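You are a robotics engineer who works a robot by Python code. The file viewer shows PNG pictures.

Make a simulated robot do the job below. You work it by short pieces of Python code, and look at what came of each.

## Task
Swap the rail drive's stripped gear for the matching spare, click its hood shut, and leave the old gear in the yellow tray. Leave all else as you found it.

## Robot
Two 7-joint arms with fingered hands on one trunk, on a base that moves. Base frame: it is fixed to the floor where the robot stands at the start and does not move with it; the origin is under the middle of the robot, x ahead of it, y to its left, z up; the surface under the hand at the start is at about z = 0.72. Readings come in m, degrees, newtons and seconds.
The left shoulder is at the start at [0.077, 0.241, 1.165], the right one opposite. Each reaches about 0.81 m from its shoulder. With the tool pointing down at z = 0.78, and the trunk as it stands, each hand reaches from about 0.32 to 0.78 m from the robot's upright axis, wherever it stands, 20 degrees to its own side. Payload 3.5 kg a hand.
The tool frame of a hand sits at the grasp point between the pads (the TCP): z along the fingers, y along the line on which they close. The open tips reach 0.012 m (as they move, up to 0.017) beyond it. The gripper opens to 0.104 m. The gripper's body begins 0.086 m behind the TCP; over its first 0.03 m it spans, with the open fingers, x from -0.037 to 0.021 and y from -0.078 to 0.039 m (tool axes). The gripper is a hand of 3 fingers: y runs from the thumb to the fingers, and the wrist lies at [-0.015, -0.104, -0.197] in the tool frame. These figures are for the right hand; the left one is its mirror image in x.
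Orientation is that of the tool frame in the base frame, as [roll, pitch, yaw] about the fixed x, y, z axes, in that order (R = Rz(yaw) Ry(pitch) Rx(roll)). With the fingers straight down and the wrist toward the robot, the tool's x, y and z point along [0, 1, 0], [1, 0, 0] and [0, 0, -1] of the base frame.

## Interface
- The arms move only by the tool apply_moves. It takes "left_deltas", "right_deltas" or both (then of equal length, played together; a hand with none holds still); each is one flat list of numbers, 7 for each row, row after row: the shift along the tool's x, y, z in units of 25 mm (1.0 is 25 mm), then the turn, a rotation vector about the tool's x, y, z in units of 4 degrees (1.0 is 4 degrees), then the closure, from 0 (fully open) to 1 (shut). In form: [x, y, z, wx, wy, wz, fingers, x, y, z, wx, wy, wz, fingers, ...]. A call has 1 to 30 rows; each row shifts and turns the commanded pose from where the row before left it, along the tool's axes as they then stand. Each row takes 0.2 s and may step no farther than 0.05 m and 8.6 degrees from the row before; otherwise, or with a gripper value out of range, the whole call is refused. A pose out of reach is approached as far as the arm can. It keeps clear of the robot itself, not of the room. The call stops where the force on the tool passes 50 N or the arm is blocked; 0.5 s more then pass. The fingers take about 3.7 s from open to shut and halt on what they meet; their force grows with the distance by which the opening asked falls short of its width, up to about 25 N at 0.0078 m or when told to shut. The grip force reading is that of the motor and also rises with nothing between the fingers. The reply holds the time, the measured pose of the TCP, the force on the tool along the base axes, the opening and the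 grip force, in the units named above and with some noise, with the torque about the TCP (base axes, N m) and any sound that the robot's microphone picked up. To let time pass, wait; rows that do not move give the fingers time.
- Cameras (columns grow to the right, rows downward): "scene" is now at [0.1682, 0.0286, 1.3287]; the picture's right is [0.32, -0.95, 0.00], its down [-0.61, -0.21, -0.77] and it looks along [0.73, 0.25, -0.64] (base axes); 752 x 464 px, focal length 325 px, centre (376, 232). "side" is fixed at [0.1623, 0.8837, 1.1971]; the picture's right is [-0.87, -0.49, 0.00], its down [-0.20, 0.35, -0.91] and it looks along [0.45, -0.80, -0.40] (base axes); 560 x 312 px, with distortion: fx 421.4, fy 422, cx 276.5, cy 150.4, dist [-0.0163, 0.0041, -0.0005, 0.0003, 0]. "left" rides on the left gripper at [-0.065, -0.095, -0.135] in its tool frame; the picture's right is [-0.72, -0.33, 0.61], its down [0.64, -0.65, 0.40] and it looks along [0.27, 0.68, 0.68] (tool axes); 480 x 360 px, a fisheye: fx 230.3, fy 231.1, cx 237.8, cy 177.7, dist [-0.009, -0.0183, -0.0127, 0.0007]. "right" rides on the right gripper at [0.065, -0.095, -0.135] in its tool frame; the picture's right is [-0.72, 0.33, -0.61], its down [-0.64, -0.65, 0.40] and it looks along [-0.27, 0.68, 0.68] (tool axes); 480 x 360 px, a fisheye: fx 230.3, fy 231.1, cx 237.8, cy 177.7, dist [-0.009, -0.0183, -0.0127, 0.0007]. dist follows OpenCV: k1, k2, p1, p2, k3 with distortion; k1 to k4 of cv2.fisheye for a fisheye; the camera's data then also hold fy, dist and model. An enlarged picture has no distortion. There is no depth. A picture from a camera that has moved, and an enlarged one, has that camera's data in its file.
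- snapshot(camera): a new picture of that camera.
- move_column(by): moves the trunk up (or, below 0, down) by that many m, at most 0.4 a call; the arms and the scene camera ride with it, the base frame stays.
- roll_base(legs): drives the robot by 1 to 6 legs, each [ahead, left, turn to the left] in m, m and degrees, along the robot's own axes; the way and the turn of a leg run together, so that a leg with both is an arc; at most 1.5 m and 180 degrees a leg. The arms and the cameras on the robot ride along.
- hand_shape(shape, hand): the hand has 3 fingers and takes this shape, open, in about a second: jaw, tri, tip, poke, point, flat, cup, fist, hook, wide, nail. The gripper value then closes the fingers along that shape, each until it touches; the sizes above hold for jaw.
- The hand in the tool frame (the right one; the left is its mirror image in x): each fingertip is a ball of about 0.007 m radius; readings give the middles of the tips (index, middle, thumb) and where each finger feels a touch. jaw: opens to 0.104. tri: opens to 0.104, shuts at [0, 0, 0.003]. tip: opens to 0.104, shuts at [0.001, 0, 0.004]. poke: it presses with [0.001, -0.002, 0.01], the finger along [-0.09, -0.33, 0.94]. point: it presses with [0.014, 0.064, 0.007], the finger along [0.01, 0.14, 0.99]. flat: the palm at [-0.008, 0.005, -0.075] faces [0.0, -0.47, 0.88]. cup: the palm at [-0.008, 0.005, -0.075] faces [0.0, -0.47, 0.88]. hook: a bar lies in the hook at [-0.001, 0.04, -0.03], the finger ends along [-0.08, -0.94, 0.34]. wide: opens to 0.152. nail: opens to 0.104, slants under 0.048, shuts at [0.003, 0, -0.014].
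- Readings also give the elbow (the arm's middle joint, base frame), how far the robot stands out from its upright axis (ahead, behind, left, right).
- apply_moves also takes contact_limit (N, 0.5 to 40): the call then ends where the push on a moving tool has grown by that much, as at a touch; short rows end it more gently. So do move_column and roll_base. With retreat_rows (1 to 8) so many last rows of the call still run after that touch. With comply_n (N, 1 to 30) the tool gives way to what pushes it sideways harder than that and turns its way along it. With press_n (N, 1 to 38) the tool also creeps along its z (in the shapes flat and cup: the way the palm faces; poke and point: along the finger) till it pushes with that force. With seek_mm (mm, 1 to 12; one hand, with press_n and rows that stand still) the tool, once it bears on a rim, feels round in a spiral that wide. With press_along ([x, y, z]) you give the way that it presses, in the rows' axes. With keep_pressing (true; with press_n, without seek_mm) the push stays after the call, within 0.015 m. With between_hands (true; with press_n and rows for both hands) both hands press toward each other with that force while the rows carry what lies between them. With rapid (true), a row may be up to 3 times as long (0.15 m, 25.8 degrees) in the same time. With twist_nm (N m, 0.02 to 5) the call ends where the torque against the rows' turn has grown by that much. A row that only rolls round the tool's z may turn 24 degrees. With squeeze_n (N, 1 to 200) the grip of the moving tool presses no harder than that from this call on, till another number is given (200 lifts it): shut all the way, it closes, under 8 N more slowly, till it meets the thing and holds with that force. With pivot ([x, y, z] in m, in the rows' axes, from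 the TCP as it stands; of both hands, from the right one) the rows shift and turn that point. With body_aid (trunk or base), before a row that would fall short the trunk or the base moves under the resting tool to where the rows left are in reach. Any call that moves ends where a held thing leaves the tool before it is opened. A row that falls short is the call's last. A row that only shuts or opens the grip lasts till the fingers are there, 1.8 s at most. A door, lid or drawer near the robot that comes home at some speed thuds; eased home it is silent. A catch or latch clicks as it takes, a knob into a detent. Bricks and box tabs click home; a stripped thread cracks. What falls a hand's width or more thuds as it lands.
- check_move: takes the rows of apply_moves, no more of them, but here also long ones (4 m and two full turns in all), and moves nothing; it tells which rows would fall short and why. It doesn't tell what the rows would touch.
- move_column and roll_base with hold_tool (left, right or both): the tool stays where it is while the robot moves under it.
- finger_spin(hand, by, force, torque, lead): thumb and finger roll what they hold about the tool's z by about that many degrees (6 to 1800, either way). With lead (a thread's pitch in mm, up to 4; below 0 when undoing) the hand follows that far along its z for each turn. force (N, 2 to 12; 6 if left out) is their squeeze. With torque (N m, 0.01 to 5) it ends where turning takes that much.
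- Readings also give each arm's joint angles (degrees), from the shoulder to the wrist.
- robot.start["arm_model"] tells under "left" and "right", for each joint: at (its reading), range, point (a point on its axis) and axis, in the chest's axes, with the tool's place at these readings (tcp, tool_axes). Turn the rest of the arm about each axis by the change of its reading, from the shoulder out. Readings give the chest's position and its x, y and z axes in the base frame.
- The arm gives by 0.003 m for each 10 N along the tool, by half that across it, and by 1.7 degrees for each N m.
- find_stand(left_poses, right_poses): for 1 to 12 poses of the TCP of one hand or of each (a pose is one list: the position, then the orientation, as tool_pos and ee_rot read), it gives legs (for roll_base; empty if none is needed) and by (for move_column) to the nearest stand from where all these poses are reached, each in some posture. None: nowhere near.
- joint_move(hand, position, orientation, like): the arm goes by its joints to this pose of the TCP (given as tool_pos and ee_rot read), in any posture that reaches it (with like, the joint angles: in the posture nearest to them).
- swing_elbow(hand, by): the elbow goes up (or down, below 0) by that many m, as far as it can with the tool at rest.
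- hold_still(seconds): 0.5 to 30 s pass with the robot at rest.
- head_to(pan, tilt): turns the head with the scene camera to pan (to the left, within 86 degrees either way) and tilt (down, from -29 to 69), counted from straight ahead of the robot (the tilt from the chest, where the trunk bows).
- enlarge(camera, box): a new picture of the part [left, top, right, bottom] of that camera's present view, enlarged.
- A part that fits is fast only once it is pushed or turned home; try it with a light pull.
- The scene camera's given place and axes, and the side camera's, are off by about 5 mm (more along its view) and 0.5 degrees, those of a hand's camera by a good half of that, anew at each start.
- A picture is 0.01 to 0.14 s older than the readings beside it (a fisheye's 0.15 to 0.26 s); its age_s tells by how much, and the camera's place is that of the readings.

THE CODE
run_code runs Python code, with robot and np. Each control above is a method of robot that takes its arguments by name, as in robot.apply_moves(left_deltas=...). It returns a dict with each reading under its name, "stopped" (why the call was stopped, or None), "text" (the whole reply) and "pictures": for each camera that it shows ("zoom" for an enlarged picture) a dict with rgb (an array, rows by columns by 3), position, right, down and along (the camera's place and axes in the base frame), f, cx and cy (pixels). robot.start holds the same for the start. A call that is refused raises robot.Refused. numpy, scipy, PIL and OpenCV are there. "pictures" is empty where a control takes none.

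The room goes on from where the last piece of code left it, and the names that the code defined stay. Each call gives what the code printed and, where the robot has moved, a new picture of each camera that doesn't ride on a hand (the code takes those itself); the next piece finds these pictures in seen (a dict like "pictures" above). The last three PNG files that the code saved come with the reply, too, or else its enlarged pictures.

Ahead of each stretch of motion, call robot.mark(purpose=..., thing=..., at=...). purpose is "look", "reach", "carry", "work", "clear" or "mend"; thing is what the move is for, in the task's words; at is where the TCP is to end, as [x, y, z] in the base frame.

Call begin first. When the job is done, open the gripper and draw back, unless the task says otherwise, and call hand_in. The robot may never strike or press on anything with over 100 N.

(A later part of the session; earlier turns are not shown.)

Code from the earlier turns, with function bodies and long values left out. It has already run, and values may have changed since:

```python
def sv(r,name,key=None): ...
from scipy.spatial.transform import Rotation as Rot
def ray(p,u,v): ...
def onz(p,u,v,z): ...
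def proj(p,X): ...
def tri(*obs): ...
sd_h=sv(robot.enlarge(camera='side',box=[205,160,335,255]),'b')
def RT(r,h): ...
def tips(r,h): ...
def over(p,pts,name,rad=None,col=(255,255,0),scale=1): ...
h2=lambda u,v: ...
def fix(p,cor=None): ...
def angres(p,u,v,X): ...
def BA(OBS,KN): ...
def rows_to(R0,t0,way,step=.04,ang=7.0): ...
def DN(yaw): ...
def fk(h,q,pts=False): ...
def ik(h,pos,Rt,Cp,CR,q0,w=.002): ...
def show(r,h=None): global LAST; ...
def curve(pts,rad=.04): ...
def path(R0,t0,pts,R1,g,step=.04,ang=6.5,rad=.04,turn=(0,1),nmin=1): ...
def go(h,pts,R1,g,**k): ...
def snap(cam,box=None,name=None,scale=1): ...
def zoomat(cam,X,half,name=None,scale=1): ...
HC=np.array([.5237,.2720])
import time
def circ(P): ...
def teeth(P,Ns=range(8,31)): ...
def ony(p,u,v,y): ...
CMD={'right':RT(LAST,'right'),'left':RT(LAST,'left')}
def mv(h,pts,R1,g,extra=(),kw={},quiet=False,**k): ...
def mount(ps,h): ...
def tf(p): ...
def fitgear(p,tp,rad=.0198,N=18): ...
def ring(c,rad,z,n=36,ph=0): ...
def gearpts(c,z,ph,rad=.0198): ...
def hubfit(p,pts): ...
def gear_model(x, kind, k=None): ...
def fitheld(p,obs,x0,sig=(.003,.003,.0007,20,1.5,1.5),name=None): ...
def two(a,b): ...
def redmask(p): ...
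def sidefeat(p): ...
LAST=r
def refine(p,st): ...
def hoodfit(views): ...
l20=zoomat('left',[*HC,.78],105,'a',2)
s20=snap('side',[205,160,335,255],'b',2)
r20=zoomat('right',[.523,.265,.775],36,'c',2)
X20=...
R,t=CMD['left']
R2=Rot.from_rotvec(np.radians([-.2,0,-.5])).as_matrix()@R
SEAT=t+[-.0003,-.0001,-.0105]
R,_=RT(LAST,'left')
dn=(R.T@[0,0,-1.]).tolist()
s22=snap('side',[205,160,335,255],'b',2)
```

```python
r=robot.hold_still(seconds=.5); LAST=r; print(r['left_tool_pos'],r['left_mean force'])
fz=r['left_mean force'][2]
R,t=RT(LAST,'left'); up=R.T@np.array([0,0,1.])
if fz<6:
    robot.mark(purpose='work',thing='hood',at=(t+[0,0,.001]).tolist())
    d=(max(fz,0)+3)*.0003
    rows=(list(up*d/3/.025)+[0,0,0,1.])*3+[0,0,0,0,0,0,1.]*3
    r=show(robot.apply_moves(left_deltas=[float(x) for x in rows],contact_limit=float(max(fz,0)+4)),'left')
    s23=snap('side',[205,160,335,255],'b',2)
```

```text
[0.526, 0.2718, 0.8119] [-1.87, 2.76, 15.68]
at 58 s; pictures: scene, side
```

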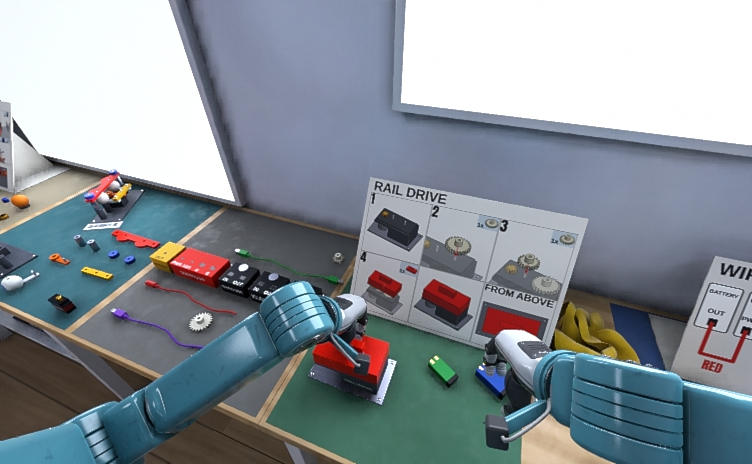

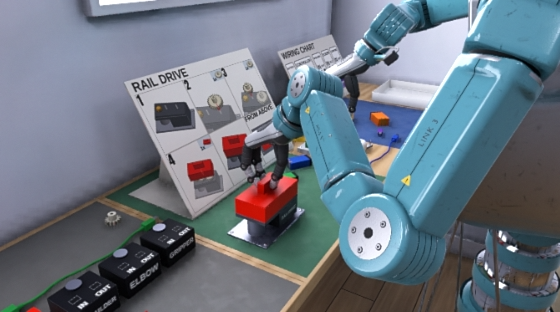

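```python
robot.mark(purpose='work',thing='hood',at=(t+[0,0,.001]).tolist())
for it in range(3):
    d=(fz+3.2)*.0003*(.85 if it==0 else 1)
    n=max(1,int(np.ceil(d/.0012)))
    rows=(list(up*d/n/.025)+[0,0,0,1.])*n+[0,0,0,0,0,0,1.]*3
    r=robot.apply_moves(left_deltas=[float(x) for x in rows]); LAST=r
    fz=r['left_mean force'][2]
    print(round(d,4),r['left_tool_pos'],r['left_mean force'],r['stopped'],[l for l in r['text'].split('\n') if 'heard' in l])
    if fz<-2.3 or 'heard' in r['text']: break
s23=snap('side',[205,160,335,255],'b',2)
```

```text
0.0048 [0.526, 0.272, 0.8123] [-0.72, 0.78, 6.49] None []
0.0029 [0.5244, 0.2728, 0.8133] [-1.06, 0.3, -0.04] None []
0.0009 [0.5245, 0.2729, 0.8136] [-0.87, 1.95, -1.33] None []
at 63 s; pictures: scene, side, b.png
```

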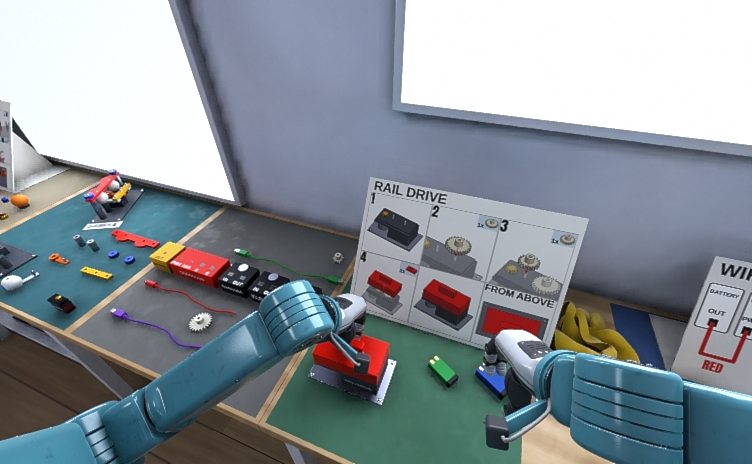

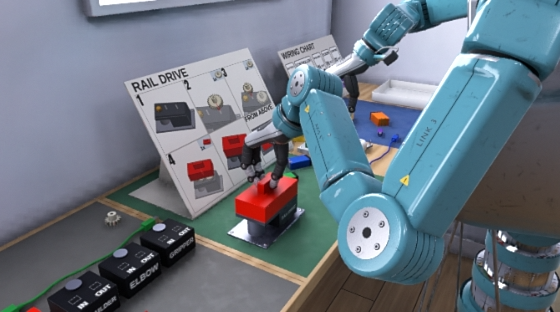

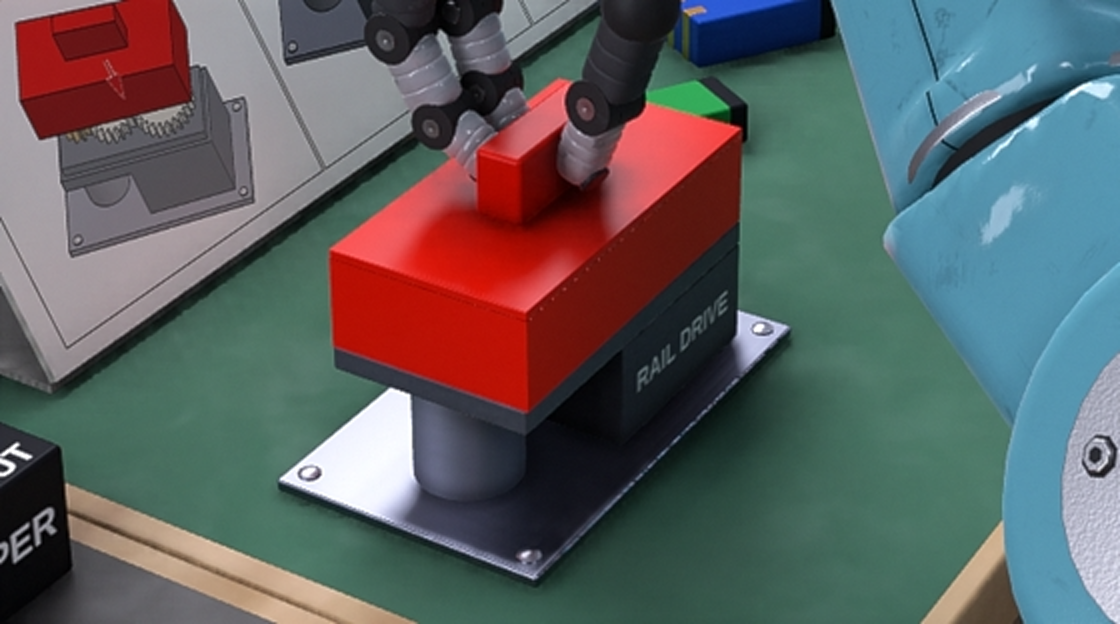

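```python
r=robot.apply_moves(left_deltas=[float(x) for x in list(up*.001/.025)+[0,0,0,1.]+[0,0,0,0,0,0,1.]*3]); LAST=r
fz=r['left_mean force'][2]
print(r['left_tool_pos'],r['left_mean force'],[l for l in r['text'].split('\n') if 'heard' in l])
s24=snap('side',[205,160,335,255])
print(sidefeat(sd_h),sidefeat(s22),sidefeat(s24))
if fz<-2 and 'heard' not in r['text'] and abs(sidefeat(s24)[2]-sidefeat(s22)[2])<=1:
    CMD['left']=RT(r,'left'); R,t=CMD['left']
    PL=[.47,.42,.91]
    rows=path(R,t,[t+[0,0,.07],PL],DN(90),0.,step=.03,turn=(.3,1))
    for i in range(2): rows[7*i+6]=.6
    n=len(rows)//7
    c=robot.check_move(left_deltas=rows); print(n,c['text'])
    if 'every row' in c['text']:
        robot.mark(purpose='clear',thing='hood',at=PL)
        r=show(robot.apply_moves(left_deltas=[0,0,0,0,0,0,.72]+rows,right_deltas=[0,0,0,0,0,0,0.]*(n+1)))
        time.sleep(.4)
        s25=snap('side',[205,160,335,255],'a',2); print(sidefeat(s25))
        sc25=zoomat('scene',[*HC,.78],42,'b',1)
        sc26=snap('scene',[630,375,752,464],'c',1)
```

```text
[0.5245, 0.2728, 0.8136] [-1.27, 2.35, -2.1] []
(np.int64(328), np.float64(523.5), np.int64(411), np.int64(723)) (np.int64(329), np.float64(526.7), np.int64(412), np.int64(743)) (np.int64(329), np.float64(526.5), np.int64(412), np.int64(743))
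9 every row is in reach
left fingertips at the last pose, as now bent (base frame): [[0.482, 0.415, 0.907], [0.483, 0.43, 0.906], [0.458, 0.419, 0.907]]
t: 66.8
left_tool_pos: [0.4717, 0.4203, 0.9115]
left_ee_rot: [179.7, 0.2, 89.8]
left_wrist_force: [0.4, -0.2, 0.4]
left_torque: [-0.03, 0.03, -0.01]
left_width: 0.0987
left_grasp_force: 0.1
left_shape: jaw
left_fingertips: [[-0.006, 0.0582, 0.0027], [0.0118, 0.0589, 0.0044], [0.0003, -0.0592, 0.0015]]
left_joint angles: [5.4, 47.5, 8.7, 142.5, 40.9, -93.2, 31.4]
left_elbow: [0.165, 0.568, 0.962]
right_tool_pos: [0.4914, 0.029, 0.8801]
right_ee_rot: [179.9, 0.1, 108.0]
right_wrist_force: [0.8, 0.6, -0.1]
right_torque: [0.02, -0.02, 0.0]
right_width: 0.0976
right_grasp_force: 0.0
right_shape: tri
right_fingertips: [[0.0092, 0.0581, 0.0031], [-0.009, 0.0579, 0.0041], [-0.0003, -0.0593, 0.0018]]
right_joint angles: [79.7, 36.7, -90.0, 132.6, -145.6, 84.3, -101.1]
right_elbow: [0.396, -0.2973, 1.0785]
left joints allow a turn about the tool's z of: [230.0, -10.0]
right joints allow a turn about the tool's z of: [300.0, -50.0]
trunk travel left (down, up): [-0.261, 0.493]
robot x, y, heading: [0.0709, 0.1016, -0.1]
chest position: [0.1326, 0.0999, 1.1664]
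(np.int64(329), np.float64(526.2), np.int64(412), np.int64(744))
at 69 s; pictures: scene, side, a.png, b.png, c.png
```

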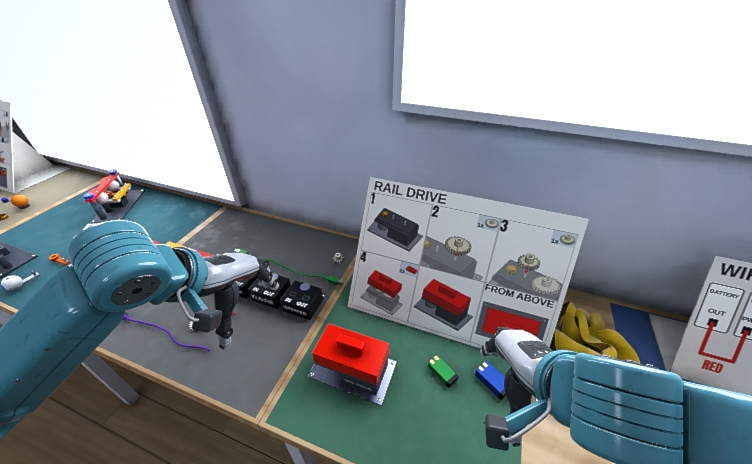

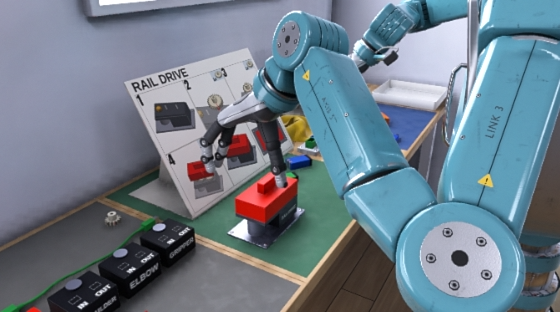

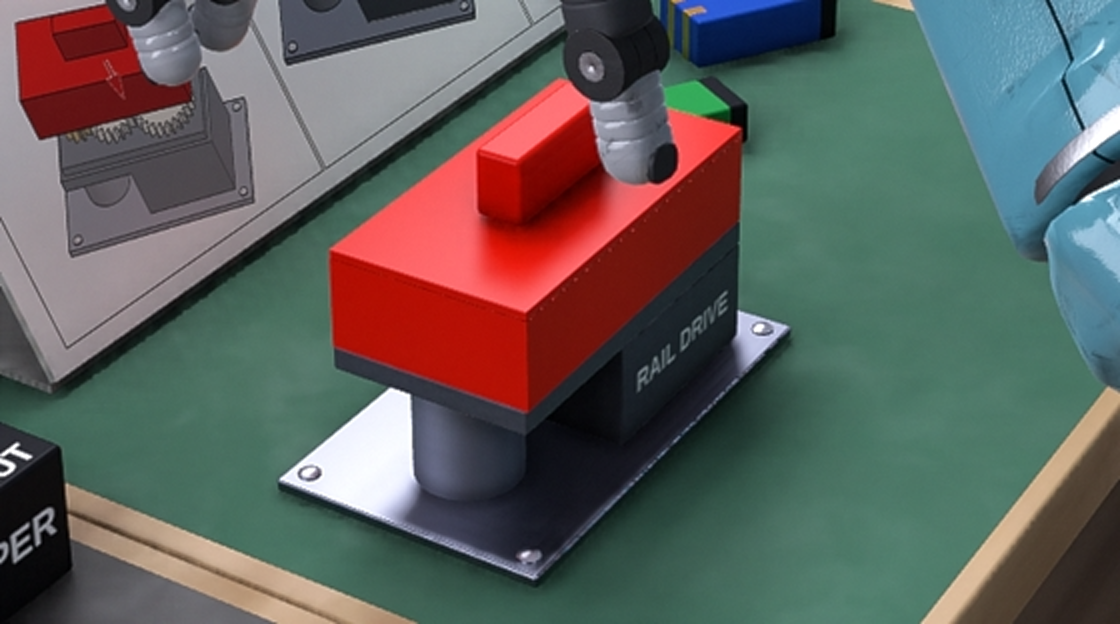

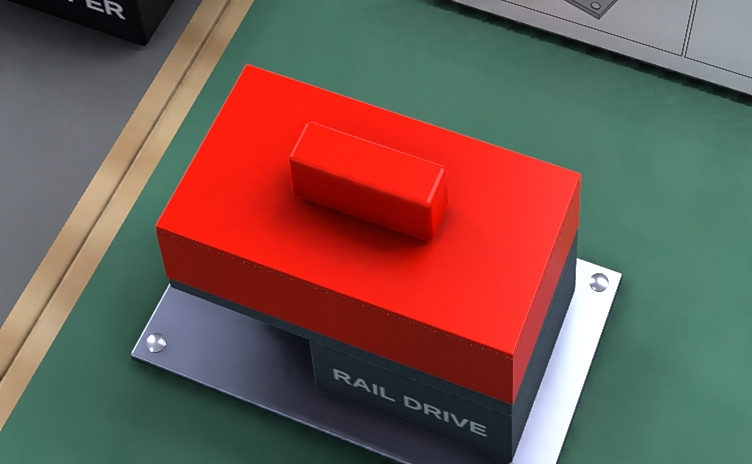

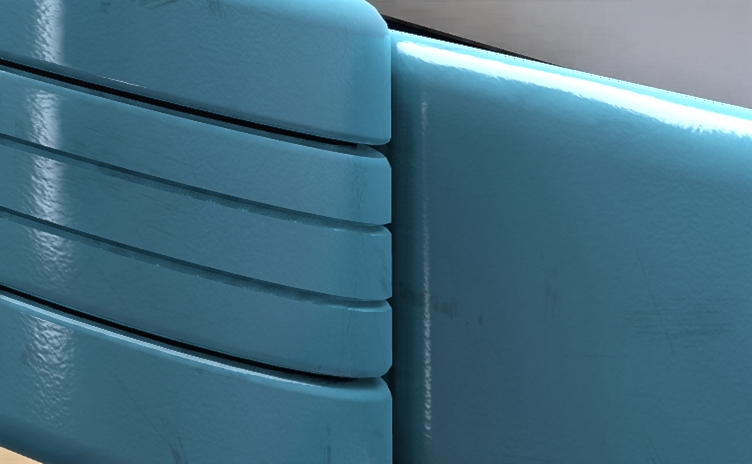

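```python
a=snap('right',None,'a',2)
b=zoomat('right',[.624,-.324,.74],32,'b',2)
```

```text
at 72 s; pictures: a.png, b.png
```

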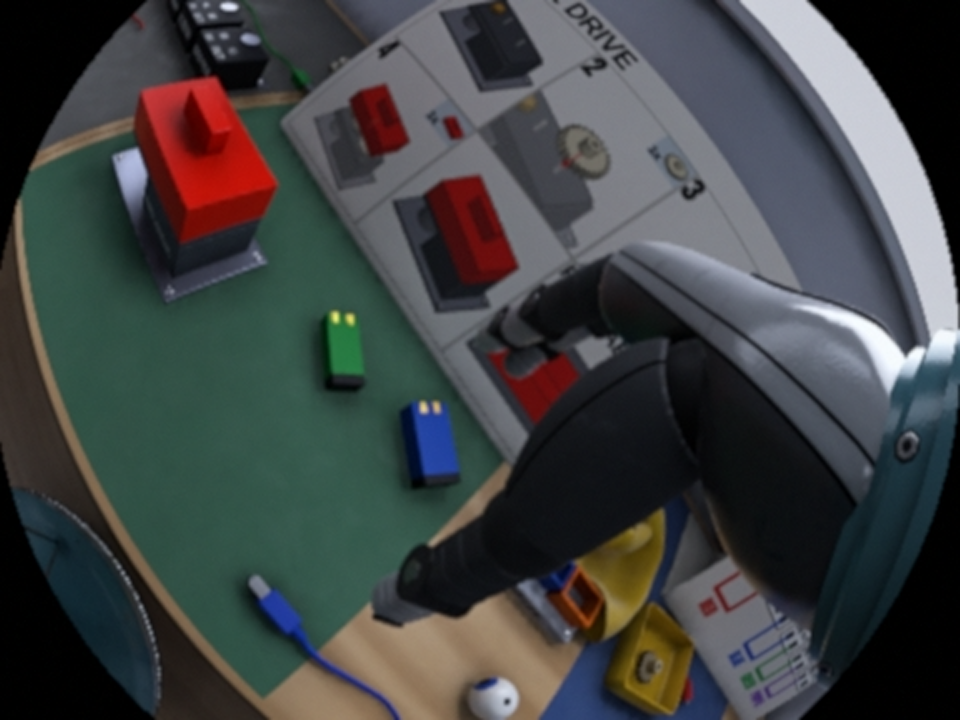

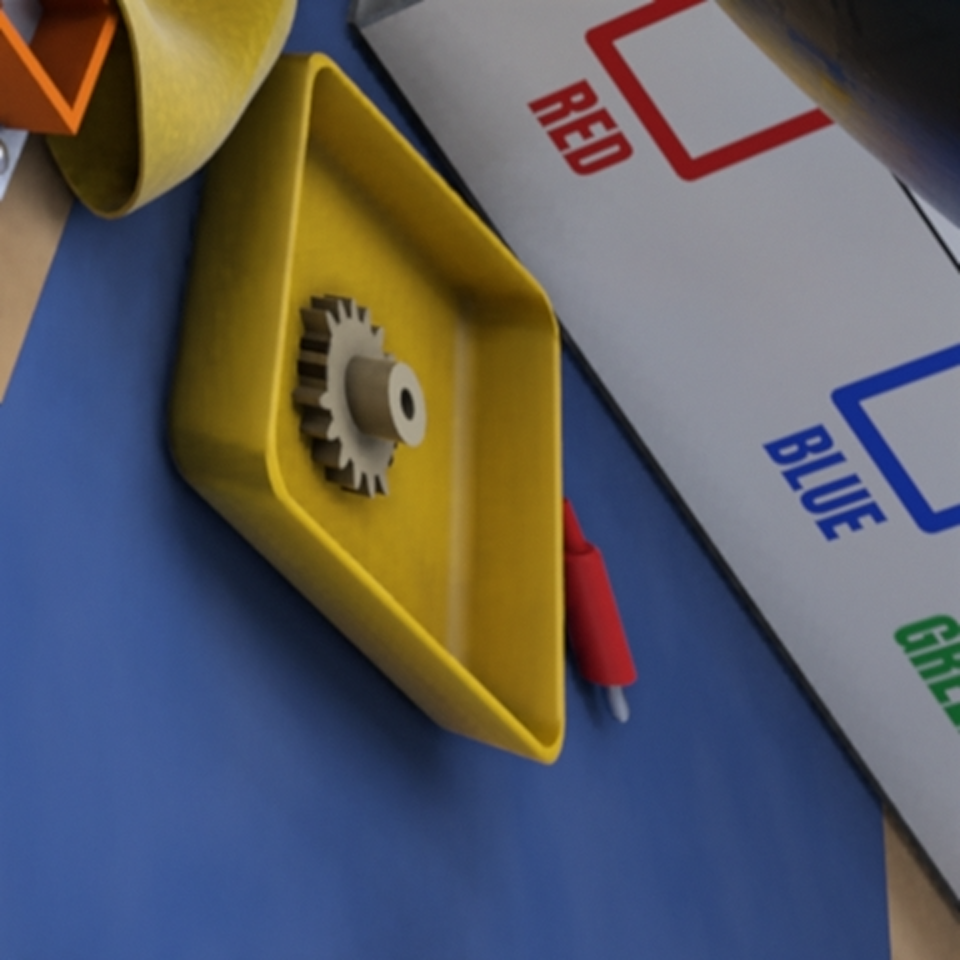

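Request:
hand_in()

```text
Handed in.
```

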